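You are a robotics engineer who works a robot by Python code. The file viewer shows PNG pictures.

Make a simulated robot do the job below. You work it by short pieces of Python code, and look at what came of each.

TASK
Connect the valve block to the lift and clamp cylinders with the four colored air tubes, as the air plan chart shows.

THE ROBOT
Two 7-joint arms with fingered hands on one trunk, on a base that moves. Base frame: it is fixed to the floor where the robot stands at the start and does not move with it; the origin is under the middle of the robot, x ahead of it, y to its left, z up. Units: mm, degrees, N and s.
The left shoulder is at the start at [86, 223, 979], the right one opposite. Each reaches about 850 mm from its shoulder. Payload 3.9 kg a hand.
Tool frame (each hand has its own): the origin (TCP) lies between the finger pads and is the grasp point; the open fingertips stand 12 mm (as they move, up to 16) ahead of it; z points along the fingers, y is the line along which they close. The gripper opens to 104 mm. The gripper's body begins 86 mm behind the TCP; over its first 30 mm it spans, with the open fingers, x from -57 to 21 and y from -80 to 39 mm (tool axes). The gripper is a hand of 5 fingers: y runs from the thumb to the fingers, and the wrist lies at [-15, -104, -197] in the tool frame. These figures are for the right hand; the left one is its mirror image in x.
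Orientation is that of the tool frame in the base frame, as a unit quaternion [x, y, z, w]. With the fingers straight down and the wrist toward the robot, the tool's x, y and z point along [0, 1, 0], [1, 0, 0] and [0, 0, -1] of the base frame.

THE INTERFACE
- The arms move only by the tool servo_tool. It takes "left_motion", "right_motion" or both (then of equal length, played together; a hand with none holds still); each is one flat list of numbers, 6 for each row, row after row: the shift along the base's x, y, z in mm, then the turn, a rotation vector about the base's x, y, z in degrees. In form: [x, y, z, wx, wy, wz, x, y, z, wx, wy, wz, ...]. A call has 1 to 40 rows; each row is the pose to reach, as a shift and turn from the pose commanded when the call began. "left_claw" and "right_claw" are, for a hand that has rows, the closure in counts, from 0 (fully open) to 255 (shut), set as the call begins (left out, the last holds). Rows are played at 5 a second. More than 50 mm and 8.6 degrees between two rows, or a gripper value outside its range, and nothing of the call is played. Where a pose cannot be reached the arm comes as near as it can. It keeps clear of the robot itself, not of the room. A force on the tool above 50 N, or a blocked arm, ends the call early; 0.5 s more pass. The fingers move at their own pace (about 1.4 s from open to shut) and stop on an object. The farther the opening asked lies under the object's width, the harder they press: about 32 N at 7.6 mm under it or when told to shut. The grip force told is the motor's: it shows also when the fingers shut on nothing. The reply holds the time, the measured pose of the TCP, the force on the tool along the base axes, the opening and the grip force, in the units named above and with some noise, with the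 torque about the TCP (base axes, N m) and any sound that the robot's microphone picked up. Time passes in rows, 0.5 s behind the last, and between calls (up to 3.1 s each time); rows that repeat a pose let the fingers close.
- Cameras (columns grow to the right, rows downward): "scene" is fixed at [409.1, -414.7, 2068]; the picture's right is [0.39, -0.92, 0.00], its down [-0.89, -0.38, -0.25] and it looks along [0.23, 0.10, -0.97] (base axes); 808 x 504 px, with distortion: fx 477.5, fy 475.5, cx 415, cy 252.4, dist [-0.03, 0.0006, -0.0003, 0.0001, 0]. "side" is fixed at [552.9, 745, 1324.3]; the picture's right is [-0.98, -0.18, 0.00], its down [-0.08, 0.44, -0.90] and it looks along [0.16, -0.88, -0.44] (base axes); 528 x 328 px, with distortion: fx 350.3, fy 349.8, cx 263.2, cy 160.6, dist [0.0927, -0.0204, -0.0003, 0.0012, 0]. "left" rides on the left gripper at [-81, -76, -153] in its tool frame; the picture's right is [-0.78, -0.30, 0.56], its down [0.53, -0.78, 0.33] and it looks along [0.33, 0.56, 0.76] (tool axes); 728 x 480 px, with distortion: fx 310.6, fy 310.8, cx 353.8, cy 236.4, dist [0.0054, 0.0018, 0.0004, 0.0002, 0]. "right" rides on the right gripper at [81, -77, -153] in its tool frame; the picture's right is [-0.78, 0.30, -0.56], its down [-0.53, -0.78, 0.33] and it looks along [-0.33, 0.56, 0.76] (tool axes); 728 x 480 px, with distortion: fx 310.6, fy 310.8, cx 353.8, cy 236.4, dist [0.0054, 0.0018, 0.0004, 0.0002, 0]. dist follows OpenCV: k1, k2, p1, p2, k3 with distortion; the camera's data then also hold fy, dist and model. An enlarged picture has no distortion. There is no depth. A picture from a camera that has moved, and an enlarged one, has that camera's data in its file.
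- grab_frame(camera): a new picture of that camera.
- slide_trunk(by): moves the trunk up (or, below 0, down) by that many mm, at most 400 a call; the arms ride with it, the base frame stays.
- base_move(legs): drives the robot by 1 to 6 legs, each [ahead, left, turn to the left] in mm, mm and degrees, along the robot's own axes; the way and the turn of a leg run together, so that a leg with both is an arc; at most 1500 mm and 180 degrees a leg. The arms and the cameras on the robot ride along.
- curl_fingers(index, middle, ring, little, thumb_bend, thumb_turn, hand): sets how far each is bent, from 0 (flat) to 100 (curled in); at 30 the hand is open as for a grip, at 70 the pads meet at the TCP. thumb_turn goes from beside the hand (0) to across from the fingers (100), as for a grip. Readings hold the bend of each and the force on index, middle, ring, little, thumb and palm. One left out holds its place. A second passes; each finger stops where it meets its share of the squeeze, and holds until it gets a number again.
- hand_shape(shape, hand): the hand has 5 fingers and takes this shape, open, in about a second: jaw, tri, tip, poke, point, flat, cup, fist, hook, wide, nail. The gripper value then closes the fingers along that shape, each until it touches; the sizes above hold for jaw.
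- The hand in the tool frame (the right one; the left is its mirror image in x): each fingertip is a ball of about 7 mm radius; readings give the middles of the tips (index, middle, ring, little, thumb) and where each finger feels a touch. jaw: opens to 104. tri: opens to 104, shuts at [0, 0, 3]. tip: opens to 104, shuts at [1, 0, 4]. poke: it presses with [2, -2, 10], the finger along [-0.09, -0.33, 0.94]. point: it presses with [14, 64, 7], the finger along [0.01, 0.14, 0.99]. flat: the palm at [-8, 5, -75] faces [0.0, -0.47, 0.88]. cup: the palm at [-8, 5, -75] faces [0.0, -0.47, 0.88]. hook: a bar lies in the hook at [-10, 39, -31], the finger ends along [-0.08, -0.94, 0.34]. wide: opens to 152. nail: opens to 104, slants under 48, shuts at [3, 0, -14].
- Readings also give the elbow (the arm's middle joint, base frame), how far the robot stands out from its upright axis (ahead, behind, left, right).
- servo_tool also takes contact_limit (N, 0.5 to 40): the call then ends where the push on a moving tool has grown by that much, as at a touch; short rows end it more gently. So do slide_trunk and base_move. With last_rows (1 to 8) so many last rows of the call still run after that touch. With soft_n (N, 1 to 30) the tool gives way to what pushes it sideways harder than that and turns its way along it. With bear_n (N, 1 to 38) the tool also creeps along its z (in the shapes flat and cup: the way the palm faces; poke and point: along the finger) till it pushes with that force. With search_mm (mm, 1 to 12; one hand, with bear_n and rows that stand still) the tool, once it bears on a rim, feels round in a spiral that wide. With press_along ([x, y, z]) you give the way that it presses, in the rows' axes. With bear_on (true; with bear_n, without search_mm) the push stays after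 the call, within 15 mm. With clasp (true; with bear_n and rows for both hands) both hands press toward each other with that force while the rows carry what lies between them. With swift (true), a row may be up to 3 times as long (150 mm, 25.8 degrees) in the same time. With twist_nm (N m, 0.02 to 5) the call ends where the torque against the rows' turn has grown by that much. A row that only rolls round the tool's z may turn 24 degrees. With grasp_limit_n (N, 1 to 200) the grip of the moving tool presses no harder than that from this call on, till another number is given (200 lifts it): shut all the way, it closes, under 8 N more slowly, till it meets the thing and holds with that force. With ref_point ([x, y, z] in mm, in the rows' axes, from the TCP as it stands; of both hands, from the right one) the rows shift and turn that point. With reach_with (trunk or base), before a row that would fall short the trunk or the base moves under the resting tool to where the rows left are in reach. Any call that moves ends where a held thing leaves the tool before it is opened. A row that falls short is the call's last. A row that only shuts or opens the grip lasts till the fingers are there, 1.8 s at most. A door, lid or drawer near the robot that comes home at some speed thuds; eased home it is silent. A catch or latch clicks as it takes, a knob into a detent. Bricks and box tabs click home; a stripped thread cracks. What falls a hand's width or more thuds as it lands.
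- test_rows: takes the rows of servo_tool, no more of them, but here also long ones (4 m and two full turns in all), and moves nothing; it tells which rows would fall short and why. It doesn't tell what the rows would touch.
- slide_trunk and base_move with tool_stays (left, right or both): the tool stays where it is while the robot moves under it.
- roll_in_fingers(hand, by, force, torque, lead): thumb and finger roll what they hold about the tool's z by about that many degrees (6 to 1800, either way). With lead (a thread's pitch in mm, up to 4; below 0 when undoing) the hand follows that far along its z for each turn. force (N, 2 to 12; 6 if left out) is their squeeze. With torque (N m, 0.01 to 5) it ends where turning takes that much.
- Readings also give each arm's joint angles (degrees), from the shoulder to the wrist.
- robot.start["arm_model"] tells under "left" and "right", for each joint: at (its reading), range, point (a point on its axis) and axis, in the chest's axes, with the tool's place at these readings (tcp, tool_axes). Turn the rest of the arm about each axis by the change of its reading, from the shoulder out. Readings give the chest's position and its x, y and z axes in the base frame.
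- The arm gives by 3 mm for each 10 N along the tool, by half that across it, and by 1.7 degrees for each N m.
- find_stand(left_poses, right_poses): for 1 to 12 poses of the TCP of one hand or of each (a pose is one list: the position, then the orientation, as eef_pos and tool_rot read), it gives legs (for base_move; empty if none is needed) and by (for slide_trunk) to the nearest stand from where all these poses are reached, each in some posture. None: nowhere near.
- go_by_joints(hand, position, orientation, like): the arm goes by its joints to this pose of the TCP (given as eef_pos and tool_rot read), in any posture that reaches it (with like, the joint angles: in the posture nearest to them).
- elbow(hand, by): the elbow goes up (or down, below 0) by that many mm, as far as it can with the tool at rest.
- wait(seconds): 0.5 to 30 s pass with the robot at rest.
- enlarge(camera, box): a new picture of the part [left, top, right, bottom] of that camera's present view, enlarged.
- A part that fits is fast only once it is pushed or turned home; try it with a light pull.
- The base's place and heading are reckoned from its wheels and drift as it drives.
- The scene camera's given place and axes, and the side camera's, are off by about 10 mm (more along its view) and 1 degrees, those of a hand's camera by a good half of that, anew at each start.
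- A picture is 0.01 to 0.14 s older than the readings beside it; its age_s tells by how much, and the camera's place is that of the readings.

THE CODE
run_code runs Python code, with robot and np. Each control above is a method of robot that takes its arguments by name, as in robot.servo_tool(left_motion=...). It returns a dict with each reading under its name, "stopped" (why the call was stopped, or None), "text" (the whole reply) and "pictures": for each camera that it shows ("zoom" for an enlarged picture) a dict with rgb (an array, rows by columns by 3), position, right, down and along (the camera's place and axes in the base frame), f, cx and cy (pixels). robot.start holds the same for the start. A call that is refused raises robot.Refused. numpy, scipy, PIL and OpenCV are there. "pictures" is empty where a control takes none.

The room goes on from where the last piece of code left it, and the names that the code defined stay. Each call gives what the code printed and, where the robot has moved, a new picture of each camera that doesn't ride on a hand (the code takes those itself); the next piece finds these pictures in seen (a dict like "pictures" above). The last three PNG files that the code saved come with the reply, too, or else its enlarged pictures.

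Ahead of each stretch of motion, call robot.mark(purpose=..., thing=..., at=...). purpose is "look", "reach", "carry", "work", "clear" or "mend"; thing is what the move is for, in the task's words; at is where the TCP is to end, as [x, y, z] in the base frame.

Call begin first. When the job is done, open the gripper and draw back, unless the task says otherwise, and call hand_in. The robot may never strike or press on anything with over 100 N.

Request:
begin()

```text
The code runs in /workdir/runs/start0.
time_s: 0.0
left_eef_pos: [368.1, -42.0, 1188.9]
left_tool_rot: [0.707, 0.708, 0.001, -0.001]
left_ft_force: [-1.0, 1.2, -0.2]
left_ft_torque: [0.02, 0.0, 0.02]
left_gripper_width: 103.7
left_gripper_force: 0.1
left_shape: jaw
left_bend: [30.0, 30.0, 30.0, 30.0, 30.0, 97.0]
left_finger forces: [0.0, 0.1, 0.1, 0.0, 0.1, 0.0]
left_fingertips: [[-5.6, 57.8, 3.2], [11.2, 59.0, 4.2], [28.3, 59.8, 0.3], [42.8, 56.7, -19.0], [0.0, -58.9, 1.2]]
left_joint angles: [156.9, 6.3, -67.9, 80.1, -78.9, 115.2, -100.8]
left_elbow: [285.5, 239.0, 1240.1]
right_eef_pos: [371.0, -433.5, 1122.1]
right_tool_rot: [0.707, 0.707, -0.001, 0.0]
right_ft_force: [0.1, -0.1, 0.3]
right_ft_torque: [-0.01, 0.01, 0.0]
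right_gripper_width: 103.7
right_gripper_force: 0.1
right_shape: jaw
right_bend: [30.0, 30.0, 30.0, 30.0, 30.0, 97.0]
right_finger forces: [0.0, 0.0, 0.1, 0.0, 0.0, 0.0]
right_fingertips: [[6.2, 58.8, 3.0], [-11.3, 59.3, 3.6], [-28.5, 58.6, 0.1], [-42.8, 57.0, -18.4], [0.0, -59.2, 1.8]]
right_joint angles: [161.5, 76.2, -82.3, 97.6, 98.5, -115.2, 23.6]
right_elbow: [140.3, -537.0, 1063.2]
trunk travel left (down, up): [-114.0, 277.0]
robot x, y, heading: [0.2, 1.8, 0.0]
stands out: [447.0, 443.0, 309.0, 602.0]
chest position: [48.7, -2.1, 989.9]
chest axes: [[0.963, 0.0006, -0.2694], [0.0, 1.0, 0.0022], [0.2694, -0.0021, 0.963]]
at 0 s; pictures: scene, side
```

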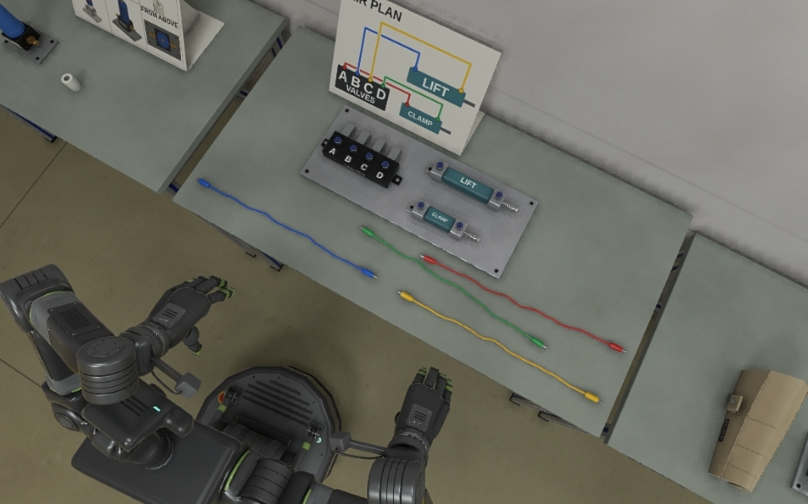

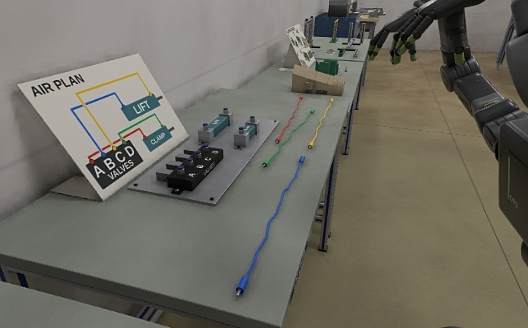

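```python
import numpy as np, cv2
from PIL import Image
print(robot.start.keys())
for k,v in robot.start['pictures'].items():
    print(k,{a:(b if a!='rgb' else b.shape) for a,b in v.items()})
Z={}
def zoom(cam,box,name):
    r=robot.enlarge(camera=cam,box=box)
    p=r['pictures']['zoom']; Z[name]=p
    Image.fromarray(p['rgb']).save(name+'.png')
    print(name,{a:(b if a!='rgb' else b.shape) for a,b in p.items()})
    return p
zoom('scene',[320,0,520,160],'chart')
zoom('scene',[295,100,545,285],'plate')
zoom('scene',[0,0,240,110],'instr')
print(robot.start['arm_model'])
```

```text
dict_keys(['stopped', 'text', 'time_s', 'left_eef_pos', 'left_tool_rot', 'left_ft_force', 'left_ft_torque', 'left_gripper_width', 'left_gripper_force', 'left_shape', 'left_bend', 'left_finger forces', 'left_fingertips', 'left_joint angles', 'left_elbow', 'right_eef_pos', 'right_tool_rot', 'right_ft_force', 'right_ft_torque', 'right_gripper_width', 'right_gripper_force', 'right_shape', 'right_bend', 'right_finger forces', 'right_fingertips', 'right_joint angles', 'right_elbow', 'trunk travel left (down, up)', 'robot x, y, heading', 'stands out', 'chest position', 'chest axes', 'pictures', 'arm_model'])
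scene {'position': array([ 409.1, -414.7, 2068. ]), 'right': array([ 0.3911, -0.9203,  0.    ]), 'down': array([-0.8903, -0.3783, -0.2536]), 'along': array([ 0.2334,  0.0992, -0.9673]), 'f': 477.5, 'cx': 415.0, 'cy': 252.4, 'fy': 475.5, 'dist': array([-0.03  ,  0.0006, -0.0003,  0.0001,  0.    ]), 'model': 'radial', 'age_s': 0.02, 'rgb': (504, 808, 3)}
right {'position': array([ 295.4, -352.4, 1274.1]), 'right': array([ 0.2966, -0.776 ,  0.5567]), 'down': array([-0.7775, -0.5347, -0.3311]), 'along': array([ 0.5545, -0.3346, -0.7619]), 'f': 310.6, 'cx': 353.8, 'cy': 236.4, 'fy': 310.8, 'dist': array([0.0054, 0.0018, 0.0004, 0.0002, 0.    ]), 'model': 'radial', 'age_s': 0.031, 'rgb': (480, 728, 3)}
left {'position': array([ 289.3, -122. , 1344. ]), 'right': array([-0.2961, -0.7761, -0.5569]), 'down': array([-0.7768,  0.5348, -0.3324]), 'along': array([ 0.5557,  0.3342, -0.7612]), 'f': 310.6, 'cx': 353.8, 'cy': 236.4, 'fy': 310.8, 'dist': array([0.0054, 0.0018, 0.0004, 0.0002, 0.    ]), 'model': 'radial', 'age_s': 0.035, 'rgb': (480, 728, 3)}
side {'position': array([ 552.9,  745. , 1324.3]), 'right': array([-0.9843, -0.1768,  0.    ]), 'down': array([-0.0786,  0.4377, -0.8957]), 'along': array([ 0.1583, -0.8816, -0.4447]), 'f': 350.3, 'cx': 263.2, 'cy': 160.6, 'fy': 349.8, 'dist': array([ 0.0927, -0.0204, -0.0003,  0.0012,  0.    ]), 'model': 'radial', 'age_s': 0.038, 'rgb': (328, 528, 3)}
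chart {'position': array([ 409.1, -414.7, 2068. ]), 'right': array([ 0.3911, -0.9203,  0.    ]), 'down': array([-0.8903, -0.3783, -0.2536]), 'along': array([ 0.2334,  0.0992, -0.9673]), 'f': 1483.7, 'cx': 388.3, 'cy': 795.2, 'age_s': 0.02, 'rgb': (507, 808, 3)}
plate {'position': array([ 409.1, -414.7, 2068. ]), 'right': array([ 0.3911, -0.9203,  0.    ]), 'down': array([-0.8903, -0.3783, -0.2536]), 'along': array([ 0.2334,  0.0992, -0.9673]), 'f': 1296.0, 'cx': 390.3, 'cy': 417.4, 'age_s': 0.02, 'rgb': (507, 808, 3)}
instr {'position': array([ 409.1, -414.7, 2068. ]), 'right': array([ 0.3911, -0.9203,  0.    ]), 'down': array([-0.8903, -0.3783, -0.2536]), 'along': array([ 0.2334,  0.0992, -0.9673]), 'f': 1526.2, 'cx': 1371.0, 'cy': 860.7, 'age_s': 0.02, 'rgb': (507, 808, 3)}
{'left': {'at': [156.89, 6.25, -67.88, 80.07, -78.86, 115.19, -100.84], 'range': [[-66.0, 170.0], [-23.0, 147.0], [-147.0, 147.0], [2.0, 144.0], [-164.0, 164.0], [-115.0, 115.0], [-172.0, 172.0]], 'point': [[38.7, 155.7, 0.0], [38.7, 225.2, -0.1], [77.0, 236.0, 89.8], [160.1, 243.0, 304.3], [146.0, 162.5, 359.9], [97.5, -20.0, 441.4], [141.2, -20.1, 408.0]], 'axis': [[-0.0006, -1.0, 0.0021], [-0.9202, 0.0014, 0.3914], [-0.3891, -0.1106, -0.9145], [0.8683, -0.3755, -0.324], [0.2358, 0.8873, -0.3963], [0.5958, 0.1901, 0.7803], [-0.7951, 0.0025, 0.6065]], 'slides': [False, False, False, False, False, False, False], 'tcp': [251.3, -35.6, 279.7], 'tool_axes': [[0.0007, 1.0, -0.0032], [0.9629, 0.0001, 0.27], [0.27, -0.0033, -0.9629]]}, 'right': {'at': [161.48, 76.18, -82.25, 97.57, 98.51, -115.23, 23.56], 'range': [[-66.0, 170.0], [-23.0, 147.0], [-147.0, 147.0], [2.0, 144.0], [-164.0, 164.0], [-115.0, 115.0], [-172.0, 172.0]], 'point': [[38.5, -151.4, 0.7], [38.5, -220.9, 0.8], [45.9, -316.3, 23.3], [66.6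, -534.1, 94.8], [84.5, -517.5, 190.6], [118.5, -442.5, 379.0], [162.2, -442.7, 345.6]], 'axis': [[-0.0006, -1.0, 0.0021], [0.9486, -0.0012, -0.3164], [0.075, -0.9706, 0.2287], [-0.9814, -0.0312, 0.1894], [0.1653, 0.3645, 0.9164], [0.2418, -0.9158, 0.3206], [0.7945, -0.0028, -0.6073]], 'slides': [False, False, False, False, False, False, False], 'tcp': [272.2, -428.2, 217.1], 'tool_axes': [[0.001, 1.0, -0.0034], [0.9631, 0.0, 0.269], [0.269, -0.0035, -0.9631]]}}
at 0 s; pictures: chart.png, plate.png, instr.png
```

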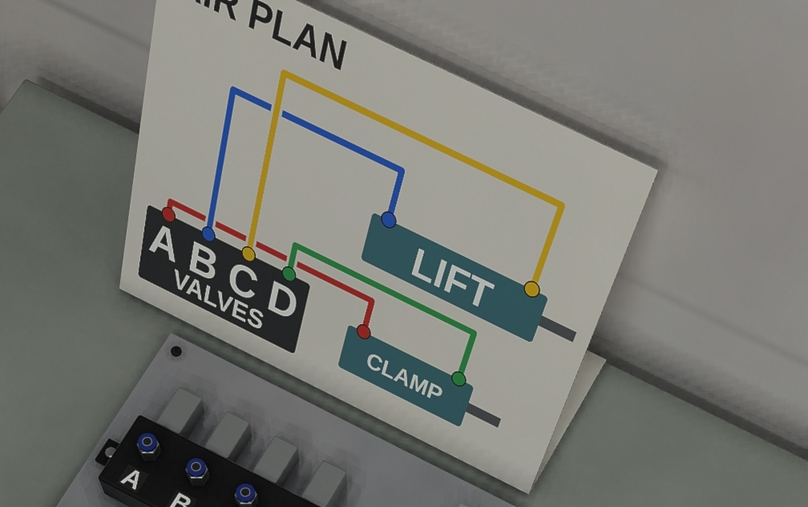

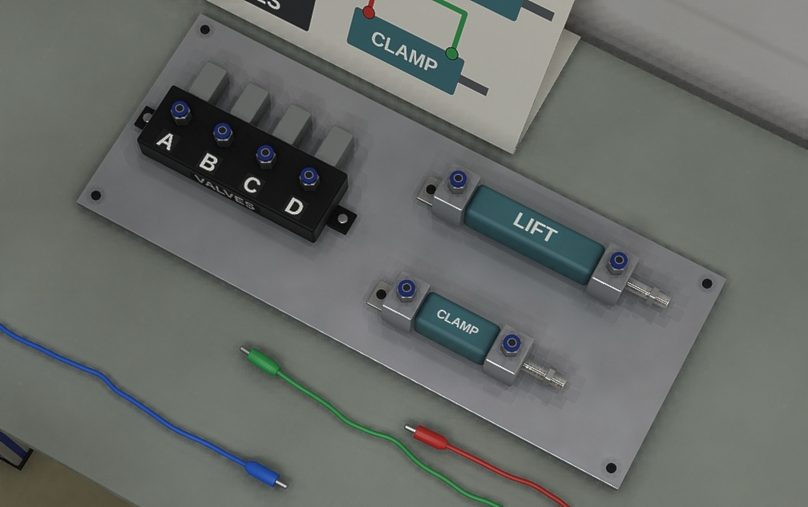

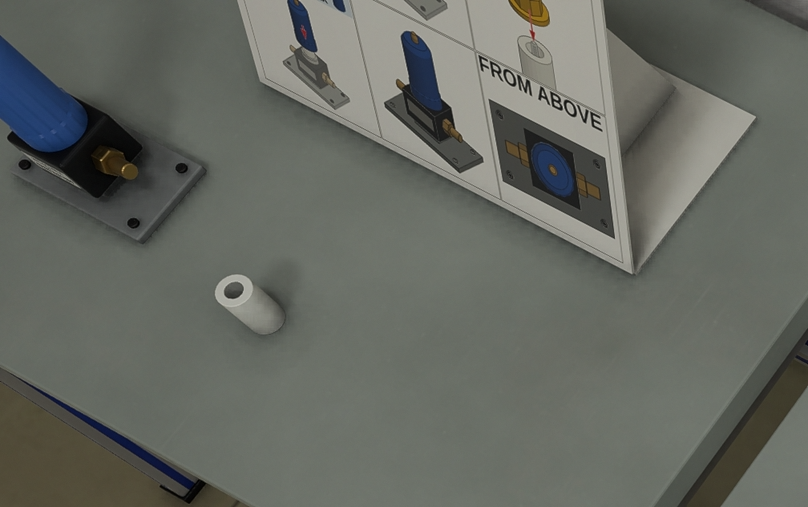

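```python
zoom('side',[120,90,290,215],'splate')
zoom('side',[215,80,350,180],'stubes')
for c in ['left','right']:
    r=robot.grab_frame(camera=c); Z['h'+c]=r['pictures'][c]
Image.fromarray(np.vstack([Z['hleft']['rgb'],Z['hright']['rgb']])).save('hands.png')
```

```text
splate {'position': array([ 552.9,  745. , 1324.3]), 'right': array([-0.9843, -0.1768,  0.    ]), 'down': array([-0.0786,  0.4377, -0.8957]), 'along': array([ 0.1583, -0.8816, -0.4447]), 'f': 922.8, 'cx': 414.8, 'cy': 185.2, 'age_s': 0.038, 'rgb': (328, 528, 3)}
stubes {'position': array([ 552.9,  745. , 1324.3]), 'right': array([-0.9843, -0.1768,  0.    ]), 'down': array([-0.0786,  0.4377, -0.8957]), 'along': array([ 0.1583, -0.8816, -0.4447]), 'f': 1154.3, 'cx': 201.1, 'cy': 264.5, 'age_s': 0.038, 'rgb': (328, 528, 3)}
at 0 s; pictures: splate.png, stubes.png, hands.png
```

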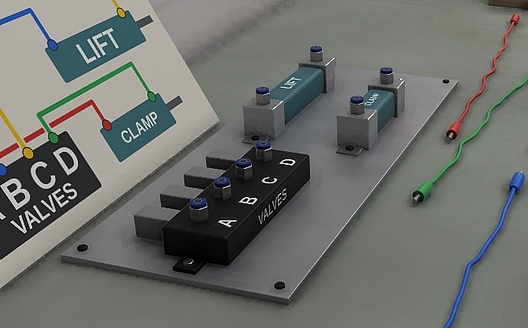

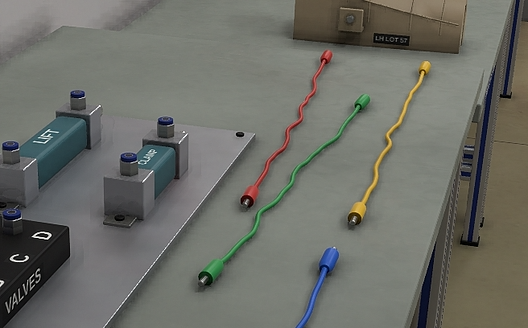

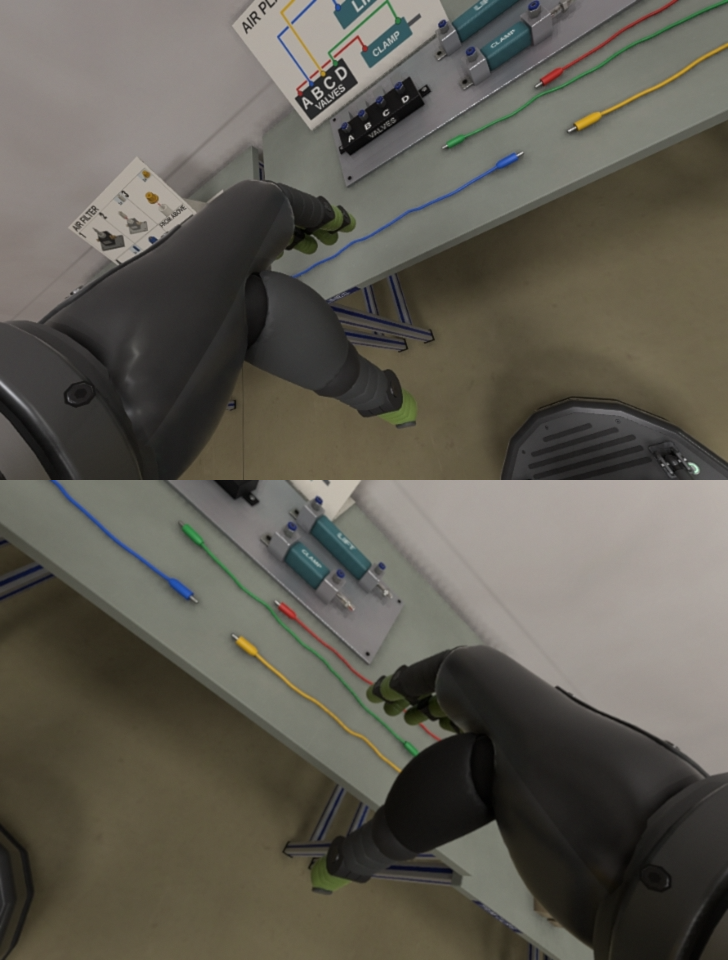

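```python
zoom('scene',[315,118,415,195],'s_valve')
zoom('scene',[400,150,530,250],'s_cyl')
zoom('scene',[345,215,465,310],'s_ends')
```

```text
s_valve {'position': array([ 409.1, -414.7, 2068. ]), 'right': array([ 0.3911, -0.9203,  0.    ]), 'down': array([-0.8903, -0.3783, -0.2536]), 'along': array([ 0.2334,  0.0992, -0.9673]), 'f': 3112.2, 'cx': 731.1, 'cy': 882.5, 'age_s': 0.02, 'rgb': (507, 808, 3)}
s_cyl {'position': array([ 409.1, -414.7, 2068. ]), 'right': array([ 0.3911, -0.9203,  0.    ]), 'down': array([-0.8903, -0.3783, -0.2536]), 'along': array([ 0.2334,  0.0992, -0.9673]), 'f': 2401.2, 'cx': 151.6, 'cy': 518.5, 'age_s': 0.02, 'rgb': (507, 808, 3)}
s_ends {'position': array([ 409.1, -414.7, 2068. ]), 'right': array([ 0.3911, -0.9203,  0.    ]), 'down': array([-0.8903, -0.3783, -0.2536]), 'along': array([ 0.2334,  0.0992, -0.9673]), 'f': 2531.9, 'cx': 457.0, 'cy': 199.2, 'age_s': 0.02, 'rgb': (507, 808, 3)}
at 0 s; pictures: s_valve.png, s_cyl.png, s_ends.png
```

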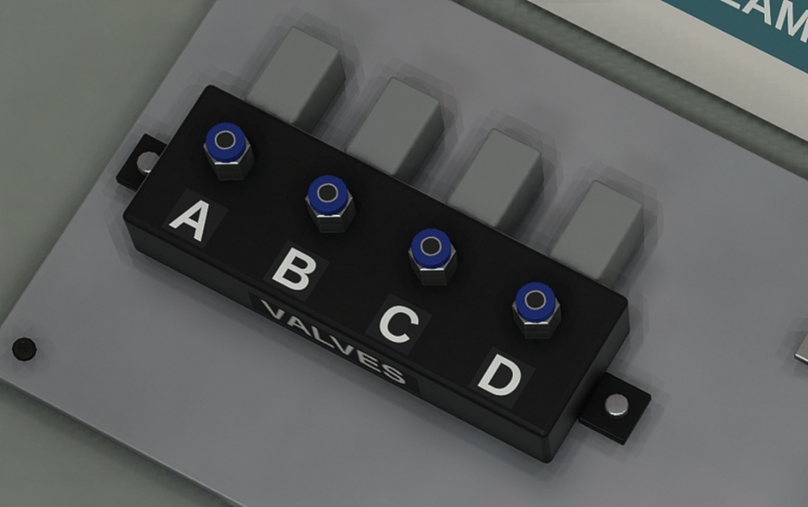

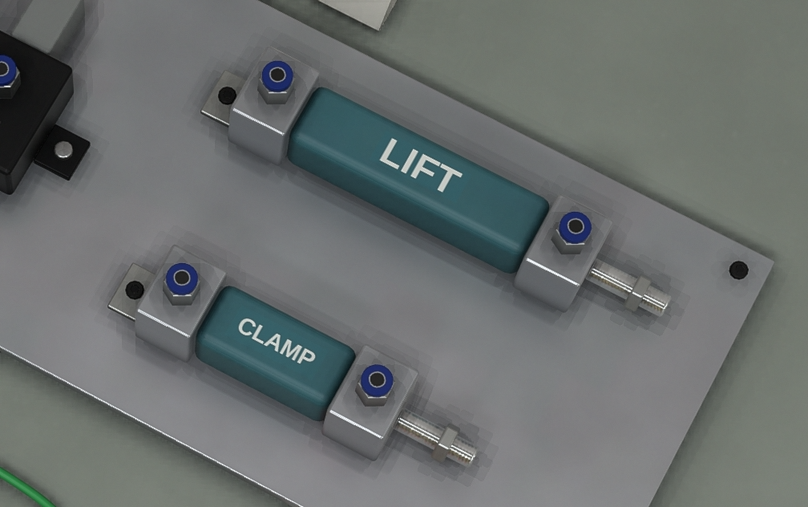

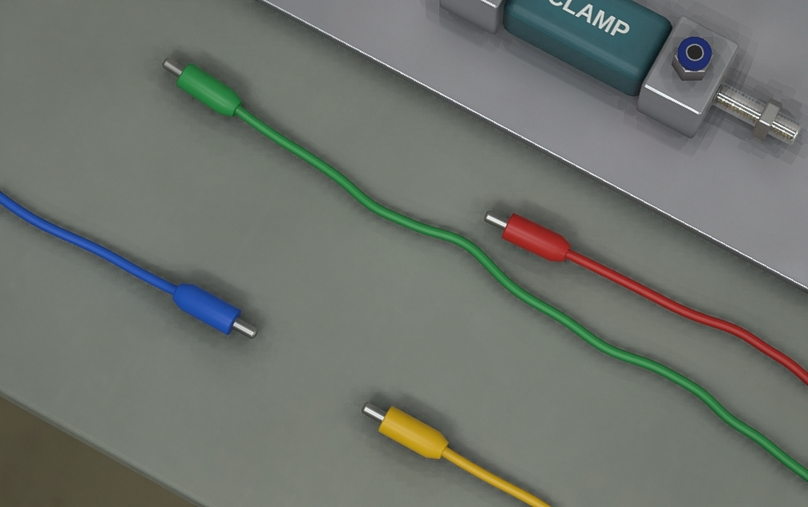

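```python
zoom('scene',[515,325,645,415],'s_endsR')
zoom('scene',[170,155,290,230],'s_endsL')
zoom('side',[220,250,300,305],'d_endsL')
```

```text
s_endsR {'position': array([ 409.1, -414.7, 2068. ]), 'right': array([ 0.3911, -0.9203,  0.    ]), 'down': array([-0.8903, -0.3783, -0.2536]), 'along': array([ 0.2334,  0.0992, -0.9673]), 'f': 2628.0, 'cx': -511.8, 'cy': -402.1, 'age_s': 0.02, 'rgb': (507, 808, 3)}
s_endsL {'position': array([ 409.1, -414.7, 2068. ]), 'right': array([ 0.3911, -0.9203,  0.    ]), 'down': array([-0.8903, -0.3783, -0.2536]), 'along': array([ 0.2334,  0.0992, -0.9673]), 'f': 3161.2, 'cx': 1637.3, 'cy': 654.4, 'age_s': 0.02, 'rgb': (507, 808, 3)}
d_endsL {'position': array([ 552.9,  745. , 1324.3]), 'right': array([-0.9843, -0.1768,  0.    ]), 'down': array([-0.0786,  0.4377, -0.8957]), 'along': array([ 0.1583, -0.8816, -0.4447]), 'f': 2143.9, 'cx': 283.6, 'cy': -544.3, 'age_s': 0.038, 'rgb': (328, 528, 3)}
at 0 s; pictures: s_endsR.png, s_endsL.png, d_endsL.png
```

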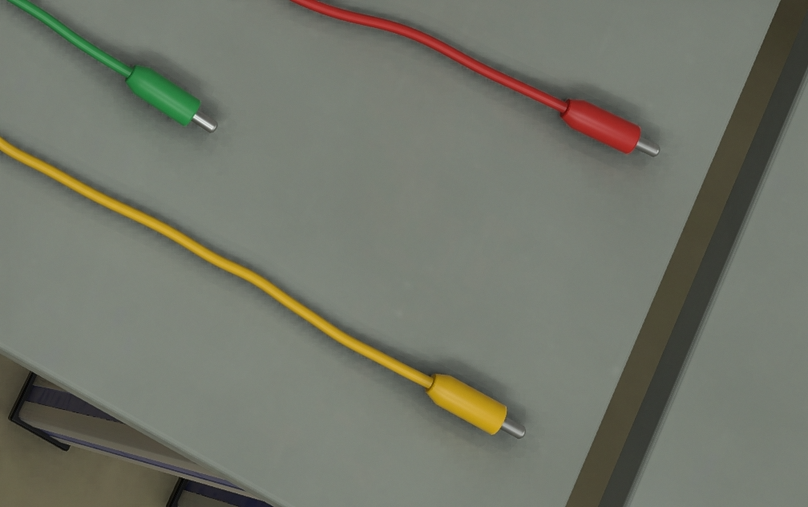

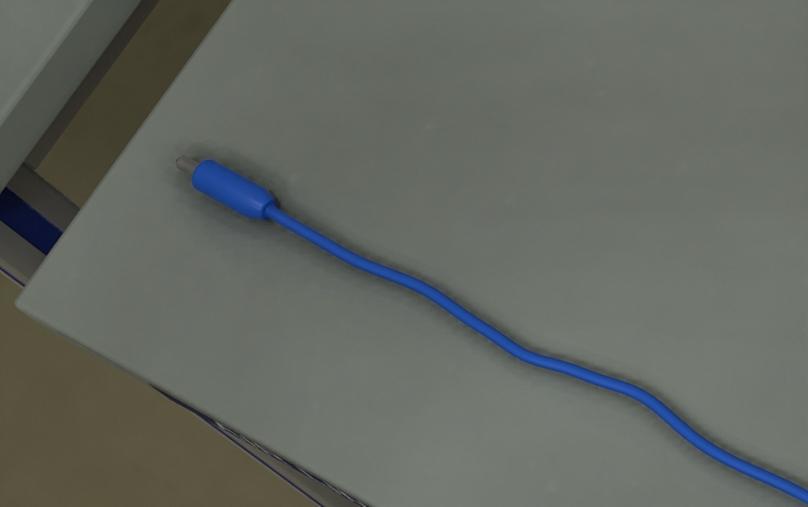

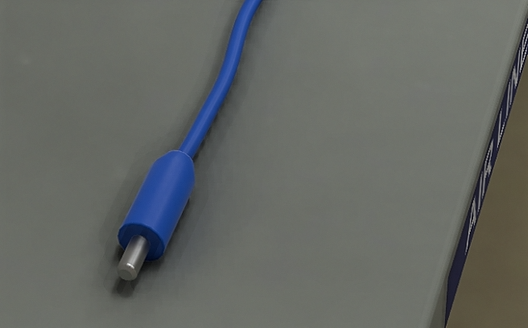

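```python
zoom('left',[325,50,465,195],'l_valve')
zoom('left',[420,0,620,175],'l_cyl')
zoom('right',[160,0,420,195],'r_cyl')
```

```text
l_valve {'position': array([ 289.3, -122. , 1344. ]), 'right': array([-0.2961, -0.7761, -0.5569]), 'down': array([-0.7768,  0.5348, -0.3324]), 'along': array([ 0.5557,  0.3342, -0.7612]), 'f': 1028.4, 'cx': 227.7, 'cy': 615.7, 'age_s': 0.035, 'rgb': (479, 728, 3)}
l_cyl {'position': array([ 289.3, -122. , 1344. ]), 'right': array([-0.2961, -0.7761, -0.5569]), 'down': array([-0.7768,  0.5348, -0.3324]), 'along': array([ 0.5557,  0.3342, -0.7612]), 'f': 853.2, 'cx': -90.3, 'cy': 646.9, 'age_s': 0.035, 'rgb': (479, 728, 3)}
r_cyl {'position': array([ 295.4, -352.4, 1274.1]), 'right': array([ 0.2966, -0.776 ,  0.5567]), 'down': array([-0.7775, -0.5347, -0.3311]), 'along': array([ 0.5545, -0.3346, -0.7619]), 'f': 765.8, 'cx': 520.8, 'cy': 580.8, 'age_s': 0.031, 'rgb': (479, 728, 3)}
at 0 s; pictures: l_valve.png, l_cyl.png, r_cyl.png
```

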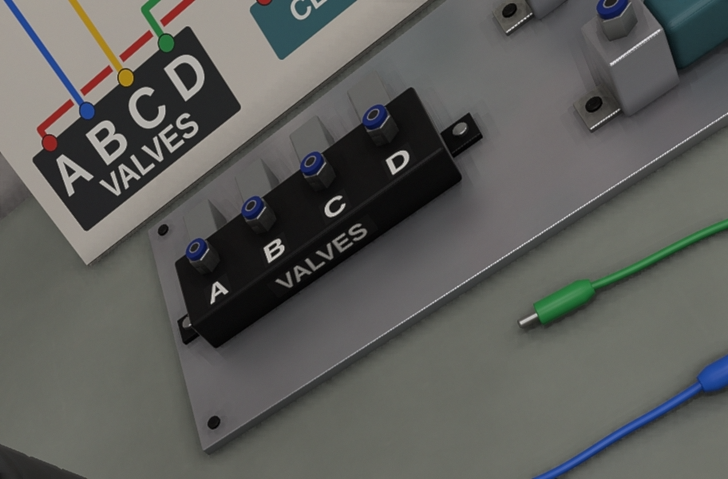

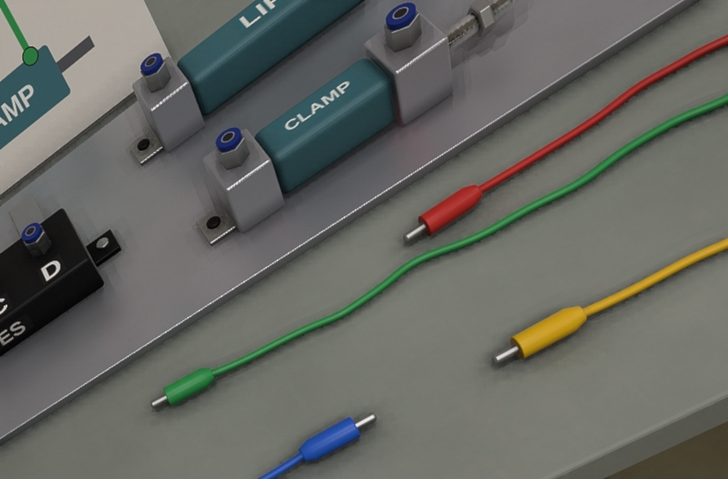

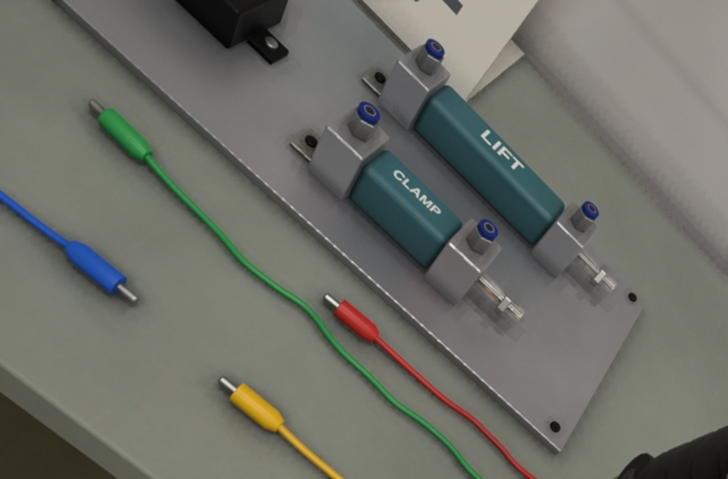

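```python
from scipy.optimize import least_squares
from scipy.spatial.transform import Rotation as R
obs={
's_valve':dict(A=(225,139),B=(327.5,192),C=(431,246),D=(535,299.5),vs=(616.5,404),nl=(24,348.5)),
's_cyl':dict(L1=(277,74),L2=(575,226),K1=(181,277),K2=(377,379),fr=(738.5,270),lf=(227,95),kf=(134.5,290),vs=(63.5,149)),
'plate':dict(fl=(205,29.5),nl=(96,195),fr=(707,283.5),nr=(611,468)),
's_ends':dict(gL=(165,63),bR=(255,334),rL=(486,216),yL=(364,407),K2=(694.5,51.5)),
'l_valve':dict(A=(195,248),B=(253,206),C=(312,162),D=(375,115),vs=(460,129),nl=(213,422),fl=(163,230),kf=(593,104),lf=(509,10),gL=(519,324)),
'l_cyl':dict(L1=(151,63),K1=(228,137),K2=(401,13),D=(32,231),vs=(103,243),lf=(142,144),kf=(213,222),rL=(405,239),yL=(494,361),gL=(152,406),bR=(375,417)),
'r_cyl':dict(L1=(435,47),L2=(591,209),K1=(369,111),K2=(489,228),vs=(272,43),lf=(380,78),kf=(310,142),fr=(632,297),nr=(555,427),gL=(92,102),bR=(136,302),rL=(326,296),yL=(222,379)),
'splate':dict(A=(198,202),B=(222,181),C=(243,162),D=(263,144),L1=(262,90),L2=(316,48),K1=(357,98),K2=(386,70),fl=(83,247),nl=(280,285),nr=(446,81),gL=(415,204)),
'stubes':dict(L1=(10,144),L2=(77,93),K1=(128,156),K2=(165,120),nr=(240,133),D=(11,213),gL=(202,285),rL=(243,207),yL=(352,224),kf=(120,217)),
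's_endsL':dict(bL=(178,161)),'d_endsL':dict(bL=(126,273)),
}
camof={'s_valve':'scene','s_cyl':'scene','plate':'scene','s_ends':'scene','s_endsL':'scene','s_endsR':'scene','chart':'scene','l_valve':'left','l_cyl':'left','r_cyl':'right','splate':'side','stubes':'side','d_endsL':'side'}
def camR(p):
    M=np.array([p['right'],p['down'],p['along']]).T
    u,s,vt=np.linalg.svd(M); return u@vt
def corr(p,c):  # c: 3 shift (cam axes), 3 rot (deg, cam axes)
    M=camR(p)
    return p['position']+M@c[:3], M@R.from_rotvec(np.radians(c[3:6])).as_matrix()
def proj(p,c,X):
    o,M=corr(p,c); v=(np.atleast_2d(X)-o)@M
    x=v[:,0]/v[:,2]; y=v[:,1]/v[:,2]
    if 'dist' in p:
        k1,k2,p1,p2,k3=p['dist']; r2=x*x+y*y; f=1+k1*r2+k2*r2*r2
        x,y=x*f+2*p1*x*y+p2*(r2+2*x*x), y*f+p1*(r2+2*y*y)+2*p2*x*y
    return np.stack([p['f']*x+p['cx'],p.get('fy',p['f'])*y+p['cy']],1).squeeze()
def ray(p,c,uv):
    o,M=corr(p,c)
    if 'dist' in p:
        K=np.array([[p['f'],0,p['cx']],[0,p['fy'],p['cy']],[0,0,1]])
        x,y=cv2.undistortPoints(np.array([[uv]],float),K,np.array(p['dist']))[0,0]
    else: x,y=(uv[0]-p['cx'])/p['f'],(uv[1]-p['cy'])/p['f']
    d=M@np.array([x,y,1]); return o,d/np.linalg.norm(d)
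def tri(rays):
    A=np.zeros((3,3));b=np.zeros(3)
    for o,d in rays:
        P=np.eye(3)-np.outer(d,d);A+=P;b+=P@o
    X=np.linalg.solve(A,b)
    return X,[float(np.linalg.norm(np.cross(X-o,d))) for o,d in rays]
def onz(p,c,uv,z):
    o,d=ray(p,c,uv); return o+d*(z-o[2])/d[2]
cams=['scene','side','left','right']
def BA(extra=None):
    names=sorted({n for v in obs.values() for n in v})
    X0=np.array([tri([ray(Z[k],np.zeros(6),v[n]) for k,v in obs.items() if n in v])[0] for n in names])
    sig={'scene':[7,7,12,.7,.7,.7],'side':[7,7,12,.7,.7,.7],'left':[3.5,3.5,6,.4,.4,.4],'right':[3.5,3.5,6,.4,.4,.4]}
    def un(x): return {c:x[6*i:6*i+6] for i,c in enumerate(cams)},{n:x[24+3*i:27+3*i] for i,n in enumerate(names)}
    def res(x):
        C,P=un(x); r=[]
        for k,v in obs.items():
            r+=list(((proj(Z[k],C[camof[k]],np.array([P[n] for n in v]))-np.array(list(v.values())).squeeze())/0.8).ravel())
        for c in cams: r+=list(C[c]/sig[c])
        for a,b in [('A','B'),('B','C'),('C','D'),('nl','nr'),('nl','fl'),('nl','fr'),('L1','L2'),('K1','K2'),('gL','bR'),('gL','rL'),('gL','yL'),('gL','bL')]:
            r.append((P[a][2]-P[b][2])/0.3)
        if extra: r+=list(extra(C,P))
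        return np.array(r)
    s=least_squares(res,np.r_[np.zeros(24),X0.ravel()],loss='soft_l1')
    C,P=un(s.x); print('rms',np.sqrt(np.mean(s.fun**2)),'max',np.abs(s.fun).max())
    return C,P
np.set_printoptions(precision=2,suppress=True,linewidth=160)
CC,PP=BA()
for c in CC: print(c,CC[c])
for n in PP: print(n,PP[n])
```

```text
rms 0.6184871020307788 max 3.2742958429917834
scene [ 3.29 -2.33 14.46 -0.17  0.37  0.43]
side [-0.61 -1.11 -2.31 -0.32 -0.11 -1.22]
left [-2.02 -2.37  0.1   0.26 -0.64 -0.29]
right [-1.91  5.16 -2.4   0.11 -0.21  0.19]
A [902.66   4.   903.77]
B [897.09 -44.41 903.76]
C [891.56 -92.64 903.73]
D [ 886.28 -140.95  903.76]
K1 [ 812.23 -272.44  914.75]
K2 [ 800.05 -382.97  914.71]
L1 [ 933.92 -275.7   914.34]
L2 [ 914.58 -446.34  914.37]
bL [669.   329.15 852.69]
bR [ 605.29 -236.48  852.55]
fl [1013.71   35.01  856.45]
fr [ 949.7  -536.51  856.47]
gL [ 714.39 -139.86  852.65]
kf [ 814.81 -245.4   860.65]
lf [ 937.08 -248.76  860.14]
nl [803.5   58.15 856.47]
nr [ 738.97 -513.29  856.55]
rL [ 703.58 -317.17  852.62]
vs [ 873.74 -180.08  861.07]
yL [ 593.15 -299.1   852.67]
at 0 s; pictures: none, as the robot has not moved
```

```python
zp=852.6
ends={'gL':('s_ends',(165,63),(183,74),(241,109)),'bR':('s_ends',(255,334),(233,321),(175,291)),'rL':('s_ends',(486,216),(507,225),(568,255)),'yL':('s_ends',(364,407),(385,418),(446,452)),
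'gR':('s_endsR',(215,129),(193,114),(130,74)),'rR':('s_endsR',(659,153),(635,141),(565,109)),'yR':('s_endsR',(524,434),(500,420),(432,383)),'bL':('s_endsL',(178,161),(200,174),(272,210))}
PL={}
for n,(k,a,b,c) in ends.items():
    t,f,r=[onz(Z[k],CC['scene'],u,zp) for u in (a,b,c)]
    s=(t-r)/np.linalg.norm(t-r); PL[n]=dict(tip=t,front=f,rear=r,s=s)
    print(n,t,f,r,'stem',np.linalg.norm(t-f).round(1),'sleeve',np.linalg.norm(r-f).round(1),'yaw',np.degrees(np.arctan2(s[1],s[0])).round(1))
for a,b in [('bL','bR'),('gL','gR'),('rL','rR'),('yL','yR')]: print(a,np.linalg.norm(PL[a]['rear']-PL[b]['rear']))
for a,b in [('A','K1'),('B','L1'),('C','L2'),('D','K2')]: print(a,b,np.linalg.norm(PP[a]-PP[b]))
S0=robot.start['pictures']['scene']
for u in [(173,202),(602,437),(692,214),(299,27)]: print('table',onz(S0,CC['scene'],u,845))
print('dia',np.linalg.norm(onz(Z['s_endsR'],CC['scene'],(507,405),zp)-onz(Z['s_endsR'],CC['scene'],(493,435),zp)))
# chart corners
for a,b in [((120,289),(99,201)),((528,493),(188,135)),((657,170),(139,53))]:
    print('chart',tri([ray(Z['chart'],CC['scene'],a),ray(robot.start['pictures']['side'],CC['side'],b)]))
print(robot.start['text'])
```

```text
gL [ 714.34 -140.1   852.6 ] [ 712.55 -150.69  852.6 ] [ 707.02 -184.57  852.6 ] stem 10.7 sleeve 34.3 yaw 80.6
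bR [ 605.75 -236.5   852.6 ] [ 607.54 -224.09  852.6 ] [ 610.34 -192.09  852.6 ] stem 12.5 sleeve 32.1 yaw -95.9
rL [ 703.06 -317.28  852.6 ] [ 702.81 -328.49  852.6 ] [ 700.27 -361.67  852.6 ] stem 11.2 sleeve 33.3 yaw 86.4
yL [ 593.11 -299.15  852.6 ] [ 592.06 -310.54  852.6 ] [ 588.12 -343.86  852.6 ] stem 11.4 sleeve 33.6 yaw 83.6
gR [ 603.08 -697.    852.6 ] [ 605.58 -685.73  852.6 ] [ 611.53 -653.72  852.6 ] stem 11.5 sleeve 32.6 yaw -101.0
rR [ 669.46 -884.65  852.6 ] [ 670.43 -873.2   852.6 ] [ 671.98 -840.03  852.6 ] stem 11.5 sleeve 33.2 yaw -93.2
yR [ 530.49 -863.67  852.6 ] [ 532.09 -852.24  852.6 ] [ 535.56 -820.05  852.6 ] stem 11.5 sleeve 32.4 yaw -96.6
bL [668.92 329.22 852.6 ] [667.35 318.16 852.6 ] [664.73 283.49 852.6 ] stem 11.2 sleeve 34.8 yaw 84.8
bL 478.68475707044024
gL 478.76555086253234
rL 479.1994100445025
yL 479.07886048647936
A K1 291.066401597893
B L1 234.44171870216775
C L2 354.607892208653
D K2 257.1607910373981
table [586.39 358.94 845.  ]
table [ 454.72 -891.06  845.  ]
table [1094.82 -951.56  845.  ]
table [1222.94  291.33  845.  ]
dia 14.542730130096695
chart (array([1060.79,  113.85,  848.22]), [4.043564975185673, 4.043564975185832])
chart (array([1008.68, -309.07,  854.55]), [1.70279683911896, 1.7027968391188564])
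chart (array([1156.84, -326.44, 1114.88]), [0.13313345986985842, 0.13313345987005232])
time_s: 0.0
left_eef_pos: [368.1, -42.0, 1188.9]
left_tool_rot: [0.707, 0.708, 0.001, -0.001]
left_ft_force: [-1.0, 1.2, -0.2]
left_ft_torque: [0.02, 0.0, 0.02]
left_gripper_width: 103.7
left_gripper_force: 0.1
left_shape: jaw
left_bend: [30.0, 30.0, 30.0, 30.0, 30.0, 97.0]
left_finger forces: [0.0, 0.1, 0.1, 0.0, 0.1, 0.0]
left_fingertips: [[-5.6, 57.8, 3.2], [11.2, 59.0, 4.2], [28.3, 59.8, 0.3], [42.8, 56.7, -19.0], [0.0, -58.9, 1.2]]
left_joint angles: [156.9, 6.3, -67.9, 80.1, -78.9, 115.2, -100.8]
left_elbow: [285.5, 239.0, 1240.1]
right_eef_pos: [371.0, -433.5, 1122.1]
right_tool_rot: [0.707, 0.707, -0.001, 0.0]
right_ft_force: [0.1, -0.1, 0.3]
right_ft_torque: [-0.01, 0.01, 0.0]
right_gripper_width: 103.7
right_gripper_force: 0.1
right_shape: jaw
right_bend: [30.0, 30.0, 30.0, 30.0, 30.0, 97.0]
right_finger forces: [0.0, 0.0, 0.1, 0.0, 0.0, 0.0]
right_fingertips: [[6.2, 58.8, 3.0], [-11.3, 59.3, 3.6], [-28.5, 58.6, 0.1], [-42.8, 57.0, -18.4], [0.0, -59.2, 1.8]]
right_joint angles: [161.5, 76.2, -82.3, 97.6, 98.5, -115.2, 23.6]
right_elbow: [140.3, -537.0, 1063.2]
trunk travel left (down, up): [-114.0, 277.0]
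robot x, y, heading: [0.2, 1.8, 0.0]
stands out: [447.0, 443.0, 309.0, 602.0]
chest position: [48.7, -2.1, 989.9]
chest axes: [[0.963, 0.0006, -0.2694], [0.0, 1.0, 0.0022], [0.2694, -0.0021, 0.963]]
at 0 s; pictures: none, as the robot has not moved
```

```python
zoom('scene',[150,170,620,500],'s_floor')
zoom('side',[270,60,528,328],'d_floor')
zoom('left',[270,200,728,480],'l_floor')
```

```text
s_floor {'position': array([ 409.1, -414.7, 2068. ]), 'right': array([ 0.39, -0.92,  0.  ]), 'down': array([-0.89, -0.38, -0.25]), 'along': array([ 0.23,  0.1 , -0.97]), 'f': 718.0, 'cx': 450.6, 'cy': 125.5, 'age_s': 0.02, 'rgb': (507, 808, 3)}
d_floor {'position': array([ 552.9,  745. , 1324.3]), 'right': array([-0.98, -0.18,  0.  ]), 'down': array([-0.08,  0.44, -0.9 ]), 'along': array([ 0.16, -0.88, -0.44]), 'f': 435.0, 'cx': 196.3, 'cy': 124.1, 'age_s': 0.038, 'rgb': (328, 528, 3)}
l_floor {'position': array([ 289.3, -122. , 1344. ]), 'right': array([-0.3 , -0.78, -0.56]), 'down': array([-0.78,  0.53, -0.33]), 'along': array([ 0.56,  0.33, -0.76]), 'f': 498.7, 'cx': 134.3, 'cy': 86.1, 'age_s': 0.035, 'rgb': (479, 728, 3)}
at 0 s; pictures: s_floor.png, d_floor.png, l_floor.png
```

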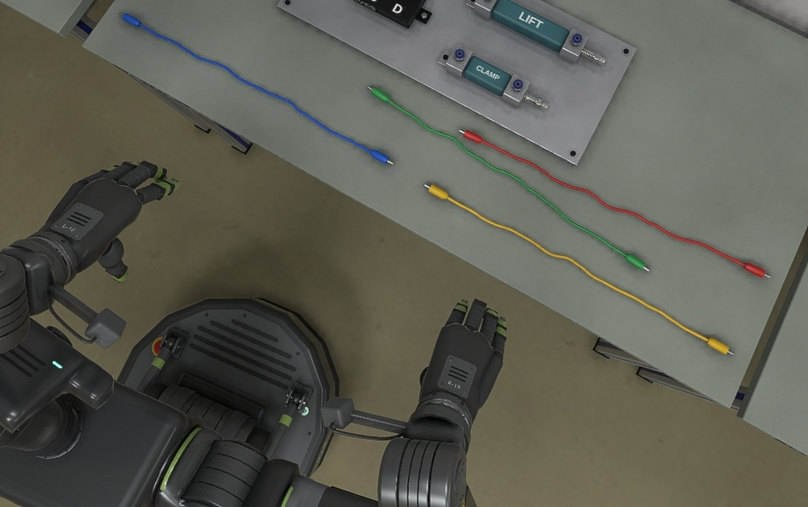

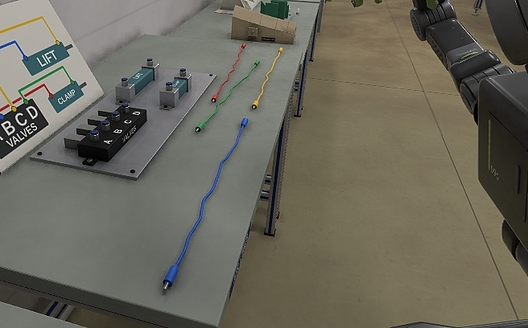

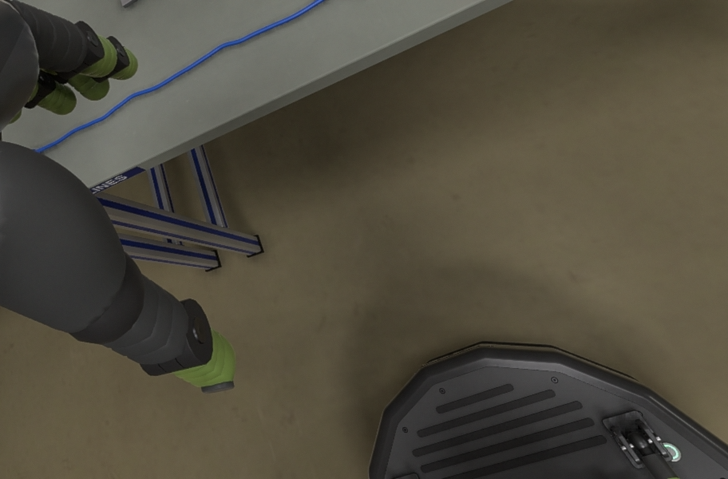

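```python
print('legs',onz(Z['s_floor'],CC['scene'],(248,150),0),onz(Z['s_floor'],CC['scene'],(597,347),0),onz(Z['l_floor'],CC['left'],(260,245),0))
for u,v in [((222,298),(478,342)),((257,298),(552,348))]:
    print('base',tri([ray(Z['s_floor'],CC['scene'],u),ray(Z['l_floor'],CC['left'],v)]))
for u in [(120,385),(135,345),(165,315),(222,298),(257,298),(300,315),(328,350),(340,390),(330,440)]:
    print(u,onz(Z['s_floor'],CC['scene'],u,250))
for u in [(478,112),(480,178),(528,250)]:
    o,d=ray(Z['d_floor'],CC['side'],u); print('chest',o+d*(130-o[1])/d[1])

AM=robot.start['arm_model']
def fk(hand,q,chest):
    m=AM[hand]; cp,cR=chest
    Rm=np.eye(3); t=np.zeros(3); pts=[];axs=[]
    for i in range(7):
        ax=np.array(m['axis'][i]); ax/=np.linalg.norm(ax); p=np.array(m['point'][i])
        pts.append(cp+cR@(Rm@p+t)); axs.append(cR@Rm@ax)
        Ri=R.from_rotvec(ax*np.radians(q[i]-m['at'][i])).as_matrix()
        t=Rm@(p-Ri@p)+t; Rm=Rm@Ri
    T=np.array(m['tool_axes']).T
    return cp+cR@(Rm@np.array(m['tcp'])+t), cR@Rm@T, np.array(pts), np.array(axs)
def chest_of(r): return np.array(r['chest position']),np.array(r['chest axes']).T
ch0=chest_of(robot.start)
for h in ['left','right']:
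    p,M,pts,_=fk(h,robot.start[h+'_joint angles'],ch0); print(p,M,pts)
def ik(hand,p,M,chest,q0,iters=60,w=0.02):
    q=np.array(q0,float); rg=np.array(AM[hand]['range']); mid=rg.mean(1); half=(rg[:,1]-rg[:,0])/2
    for it in range(iters):
        pp,MM,pts,axs=fk(hand,q,chest)
        u,s,vt=np.linalg.svd(MM);MM=u@vt
        e=np.r_[(p-pp)/200,R.from_matrix(M@MM.T).as_rotvec()]
        J=np.vstack([np.cross(axs,pp-pts).T/200,axs.T])
        Jp=J.T@np.linalg.inv(J@J.T+1e-3*np.eye(6))
        g=-((q-mid)/half)**5*w*10
        dq=Jp@e+(np.eye(7)-Jp@J)@g*(it<iters-6)
        n=np.abs(dq).max(); 
        if n>0.3: dq*=0.3/n
        q=np.clip(q+np.degrees(dq),rg[:,0],rg[:,1])
    return q,np.linalg.norm(e[:3])*200,np.degrees(np.linalg.norm(e[3:])),pts
def toolR(hand,s,yv,a):
    # s: stem direction, yv: pinch axis (thumb->fingers), a: tilt
    s=np.array(s,float);s/=np.linalg.norm(s); y=np.array(yv,float); y-=s*(y@s); y/=np.linalg.norm(y)
    sg=-1 if hand=='right' else 1
    a=np.radians(a)
    st=np.array([sg*np.cos(a),0,np.sin(a)]); yt=np.array([0,1.,0])
    return np.array([s,y,np.cross(s,y)]).T@np.array([st,yt,np.cross(st,yt)])
print(toolR('right',[0,-1,0],[1,0,0],0),toolR('left',[0,1,0],[1,0,0],40),toolR('right',[0,0,-1],[1,0,0],40))
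```

```text
legs [614.82 299.43   0.  ] [ 485.81 -830.06    0.  ] [618.   300.46   0.  ]
base (array([291.8 , -92.72, 924.02]), [11.03624286341254, 11.036242863412568])
base (array([ 291.24, -129.06,  877.16]), [27.674770700512962, 27.674770700512944])
(120, 385) [-36.95 236.64 250.  ]
(135, 345) [ 56.63 247.82 250.  ]
(165, 315) [145.86 214.46 250.  ]
(222, 298) [234.59 105.19 250.  ]
(257, 298) [267.27  26.35 250.  ]
(300, 315) [271.17 -87.86 250.  ]
(328, 350) [ 223.48 -184.94  250.  ]
(340, 390) [ 152.19 -249.43  250.  ]
(330, 440) [  43.41 -273.9   250.  ]
chest [ 264.82  130.   1074.73]
chest [231.95 130.   969.09]
chest [127.19 130.   847.9 ]
[ 366.3   -37.78 1191.61] [[-0.  1.  0.]
 [ 1.  0. -0.]
 [-0.  0. -1.]] [[  85.97  153.62  979.82]
 [  85.94  223.12  979.87]
 [ 147.02  233.84 1056.16]
 [ 284.81  240.64 1240.36]
 [ 286.23  160.02 1297.53]
 [ 261.55  -22.69 1388.69]
 [ 294.67  -22.66 1344.78]]
[ 369.4  -430.6  1124.54] [[ 0.  1. -0.]
 [ 1. -0. -0.]
 [-0. -0. -1.]] [[  85.96 -153.48  979.87]
 [  85.99 -222.98  979.81]
 [  99.15 -318.43  999.25]
 [ 138.3  -536.39 1062.  ]
 [ 181.39 -519.96 1149.44]
 [ 264.98 -445.3  1321.81]
 [ 298.07 -445.42 1277.88]]
[[ 0.  1.  0.]
 [ 1.  0.  0.]
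 [ 0.  0. -1.]] [[ 0.    1.    0.  ]
 [ 0.77  0.    0.64]
 [ 0.64  0.   -0.77]] [[ 0.    1.    0.  ]
 [ 0.64  0.    0.77]
 [ 0.77  0.   -0.64]]
at 0 s; pictures: none, as the robot has not moved
```

```python
def chest_at(bx,by,hd,dz):
    Rz=R.from_euler('z',hd,degrees=True).as_matrix()
    return np.array([bx,by,dz])+Rz@ch0[0], Rz@ch0[1]
def hv(deg): return np.array([np.cos(np.radians(deg)),np.sin(np.radians(deg)),0])
def pickR(hand,n,a):
    s=PL[n]['s']; y=np.cross([0,0,1],s); y*=np.sign(y[0]); return toolR(hand,s,y,a)
def insR(hand,yaw,a): return toolR(hand,[0,0,-1],hv(yaw),a)   # yaw: direction of the pinch axis (thumb->fingers)
def margin(hand,q):
    rg=np.array(AM[hand]['range']); return np.minimum(q-rg[:,0],rg[:,1]-q)
rng=np.random.default_rng(0)
def allik(hand,p,M,ch,n=12):
    rg=np.array(AM[hand]['range']); out=[]
    for i in range(n):
        q,e1,e2,pts=ik(hand,p,M,ch,rng.uniform(rg[:,0]*.7,rg[:,1]*.7),iters=50)
        if e1<1.5 and e2<1: out.append((margin(hand,q).min(),q,pts))
    out.sort(key=lambda t:-t[0]); return out
ch=chest_at(220,-265,-6,150)
a=40
for hand,ns in [('left',['bL','gL','rL','yL']),('right',['bR','gR','rR','yR'])]:
    for n in ns:
        o=allik(hand,PL[n]['front']-13*PL[n]['s'],pickR(hand,n,a),ch)
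        print(n,len(o),[(round(m),q.round(),pts[3].round()) for m,q,pts in o[:2]])
for hand,ns,yaws in [('left',['A','D'],[0,40,80]),('right',['L1','K2'],[-10,-50,-90])]:
    for n in ns:
      for yw in yaws:
        o=allik(hand,PP[n]+[0,0,15],insR(hand,yw,a),ch)
        print(n,yw,len(o),[(round(m),q.round(),pts[3].round()) for m,q,pts in o[:2]])
```

```text
bL 8 [(25, array([ 41.,   2.,  65., 119.,   2., -85., -85.]), array([479., -37., 838.])), (25, array([ 20.,  15.,  51., 119.,  13., -81., -58.]), array([376.,  46., 820.]))]
gL 7 [(12, array([  26.,  -11.,  -29.,  119.,  -52., -100.,  -13.]), array([ 394., -133.,  819.])), (12, array([  26.,  -11.,  -29.,  119.,  -53., -100.,  -13.]), array([ 394., -134.,  819.]))]
rL 1 [(9, array([ 111.,  -14., -116.,   85.,   66., -105.,   89.]), array([ 630., -181., 1148.]))]
yL 2 [(2, array([ 117.,  -21., -118.,  104.,   78., -106.,  110.]), array([ 610., -214., 1182.])), (2, array([ 118.,  -21., -119.,  104.,   78., -106.,  110.]), array([ 609., -215., 1183.]))]
bR 0 []
gR 10 [(8, array([ 17.,   0.,   4., 136., -32., -93., -28.]), array([ 313., -501.,  803.])), (8, array([ 17.,   0.,   4., 136., -31., -93., -28.]), array([ 313., -502.,  803.]))]
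rR 8 [(35, array([ 22.,  36.,  16., 109.,   9., -77., -23.]), array([ 310., -694.,  870.])), (35, array([ 18.,  48.,   8., 109.,  14., -74.,  -9.]), array([ 287., -744.,  915.]))]
yR 11 [(12, array([ 13.,  10.,  43., 132.,   7., -84., -49.]), array([ 274., -566.,  809.])), (12, array([ 12.,  11.,  43., 132.,   8., -84., -48.]), array([ 270., -569.,  810.]))]
A 0 10 [(56, array([ 63.,  59., -41.,  75., 108., -48.,  14.]), array([ 498.,  206., 1019.])), (56, array([ 63.,  59., -41.,  75., 108., -48.,  14.]), array([ 498.,  206., 1019.]))]
A 40 6 [(39, array([ 37.,  26.,   7., 105.,  26., -68.,  64.]), array([469.,  80., 864.])), (39, array([ 36.,  34.,   0., 105.,  29., -65.,  72.]), array([463., 117., 883.]))]
A 80 8 [(28, array([ 41.,   5.,  -0., 107., -29., -83.,  94.]), array([491., -39., 845.])), (23, array([ 42.,  -0.,   4., 107., -33., -80.,  88.]), array([490., -69., 844.]))]
D 0 11 [(52, array([ 51.,  36., -18.,  92.,  67., -59.,  40.]), array([518., 118., 922.])), (52, array([ 51.,  36., -18.,  92.,  67., -59.,  40.]), array([518., 118., 922.]))]
D 40 7 [(32, array([ 39.,  10.,  -6., 112.,   4., -75.,  73.]), array([480., -14., 841.])), (32, array([ 39.,  10.,  -6., 112.,   4., -75.,  73.]), array([480., -14., 841.]))]
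D 80 9 [(22, array([ 116.,   26., -122.,  103., -138.,   93.,    9.]), array([ 640.,   43., 1176.])), (21, array([ 116.,   26., -121.,  103., -138.,   94.,    9.]), array([ 640.,   43., 1175.]))]
L1 -10 7 [(43, array([ 97.,  20., -92.,  72.,  62., -26.,  89.]), array([ 582., -620., 1083.])), (42, array([ 103.,   19., -102.,   72.,   63.,  -21.,   96.]), array([ 586., -617., 1111.]))]
L1 -50 8 [(20, array([ 65.,  -3., -45.,  80.,  -9., -74., 109.]), array([ 541., -491.,  928.])), (20, array([ 64.,  -3., -45.,  80.,  -9., -74., 109.]), array([ 539., -489.,  926.]))]
L1 -90 1 [(0, array([ 77., -23., -50.,  47., -25., -97., 144.]), array([ 561., -382.,  998.]))]
K2 -10 5 [(35, array([ 46.,  20., -20., 109.,  44., -70.,  55.]), array([ 441., -620.,  871.])), (35, array([ 54.,  34., -36., 109.,  49., -57.,  68.]), array([ 447., -690.,  923.]))]
K2 -50 9 [(24, array([ 38.,   3., -28., 120., -12., -85.,  88.]), array([ 424., -521.,  835.])), (24, array([ 39.,   4., -28., 120., -12., -86.,  88.]), array([ 424., -522.,  835.]))]
K2 -90 6 [(17, array([ 125.,    0., -127.,  102.,   63.,  -95., -155.]), array([ 594., -514., 1230.])), (16, array([ 122.,    3., -124.,  102., -120.,   99.,   23.]), array([ 598., -527., 1214.]))]
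at 0 s; pictures: none, as the robot has not moved
```

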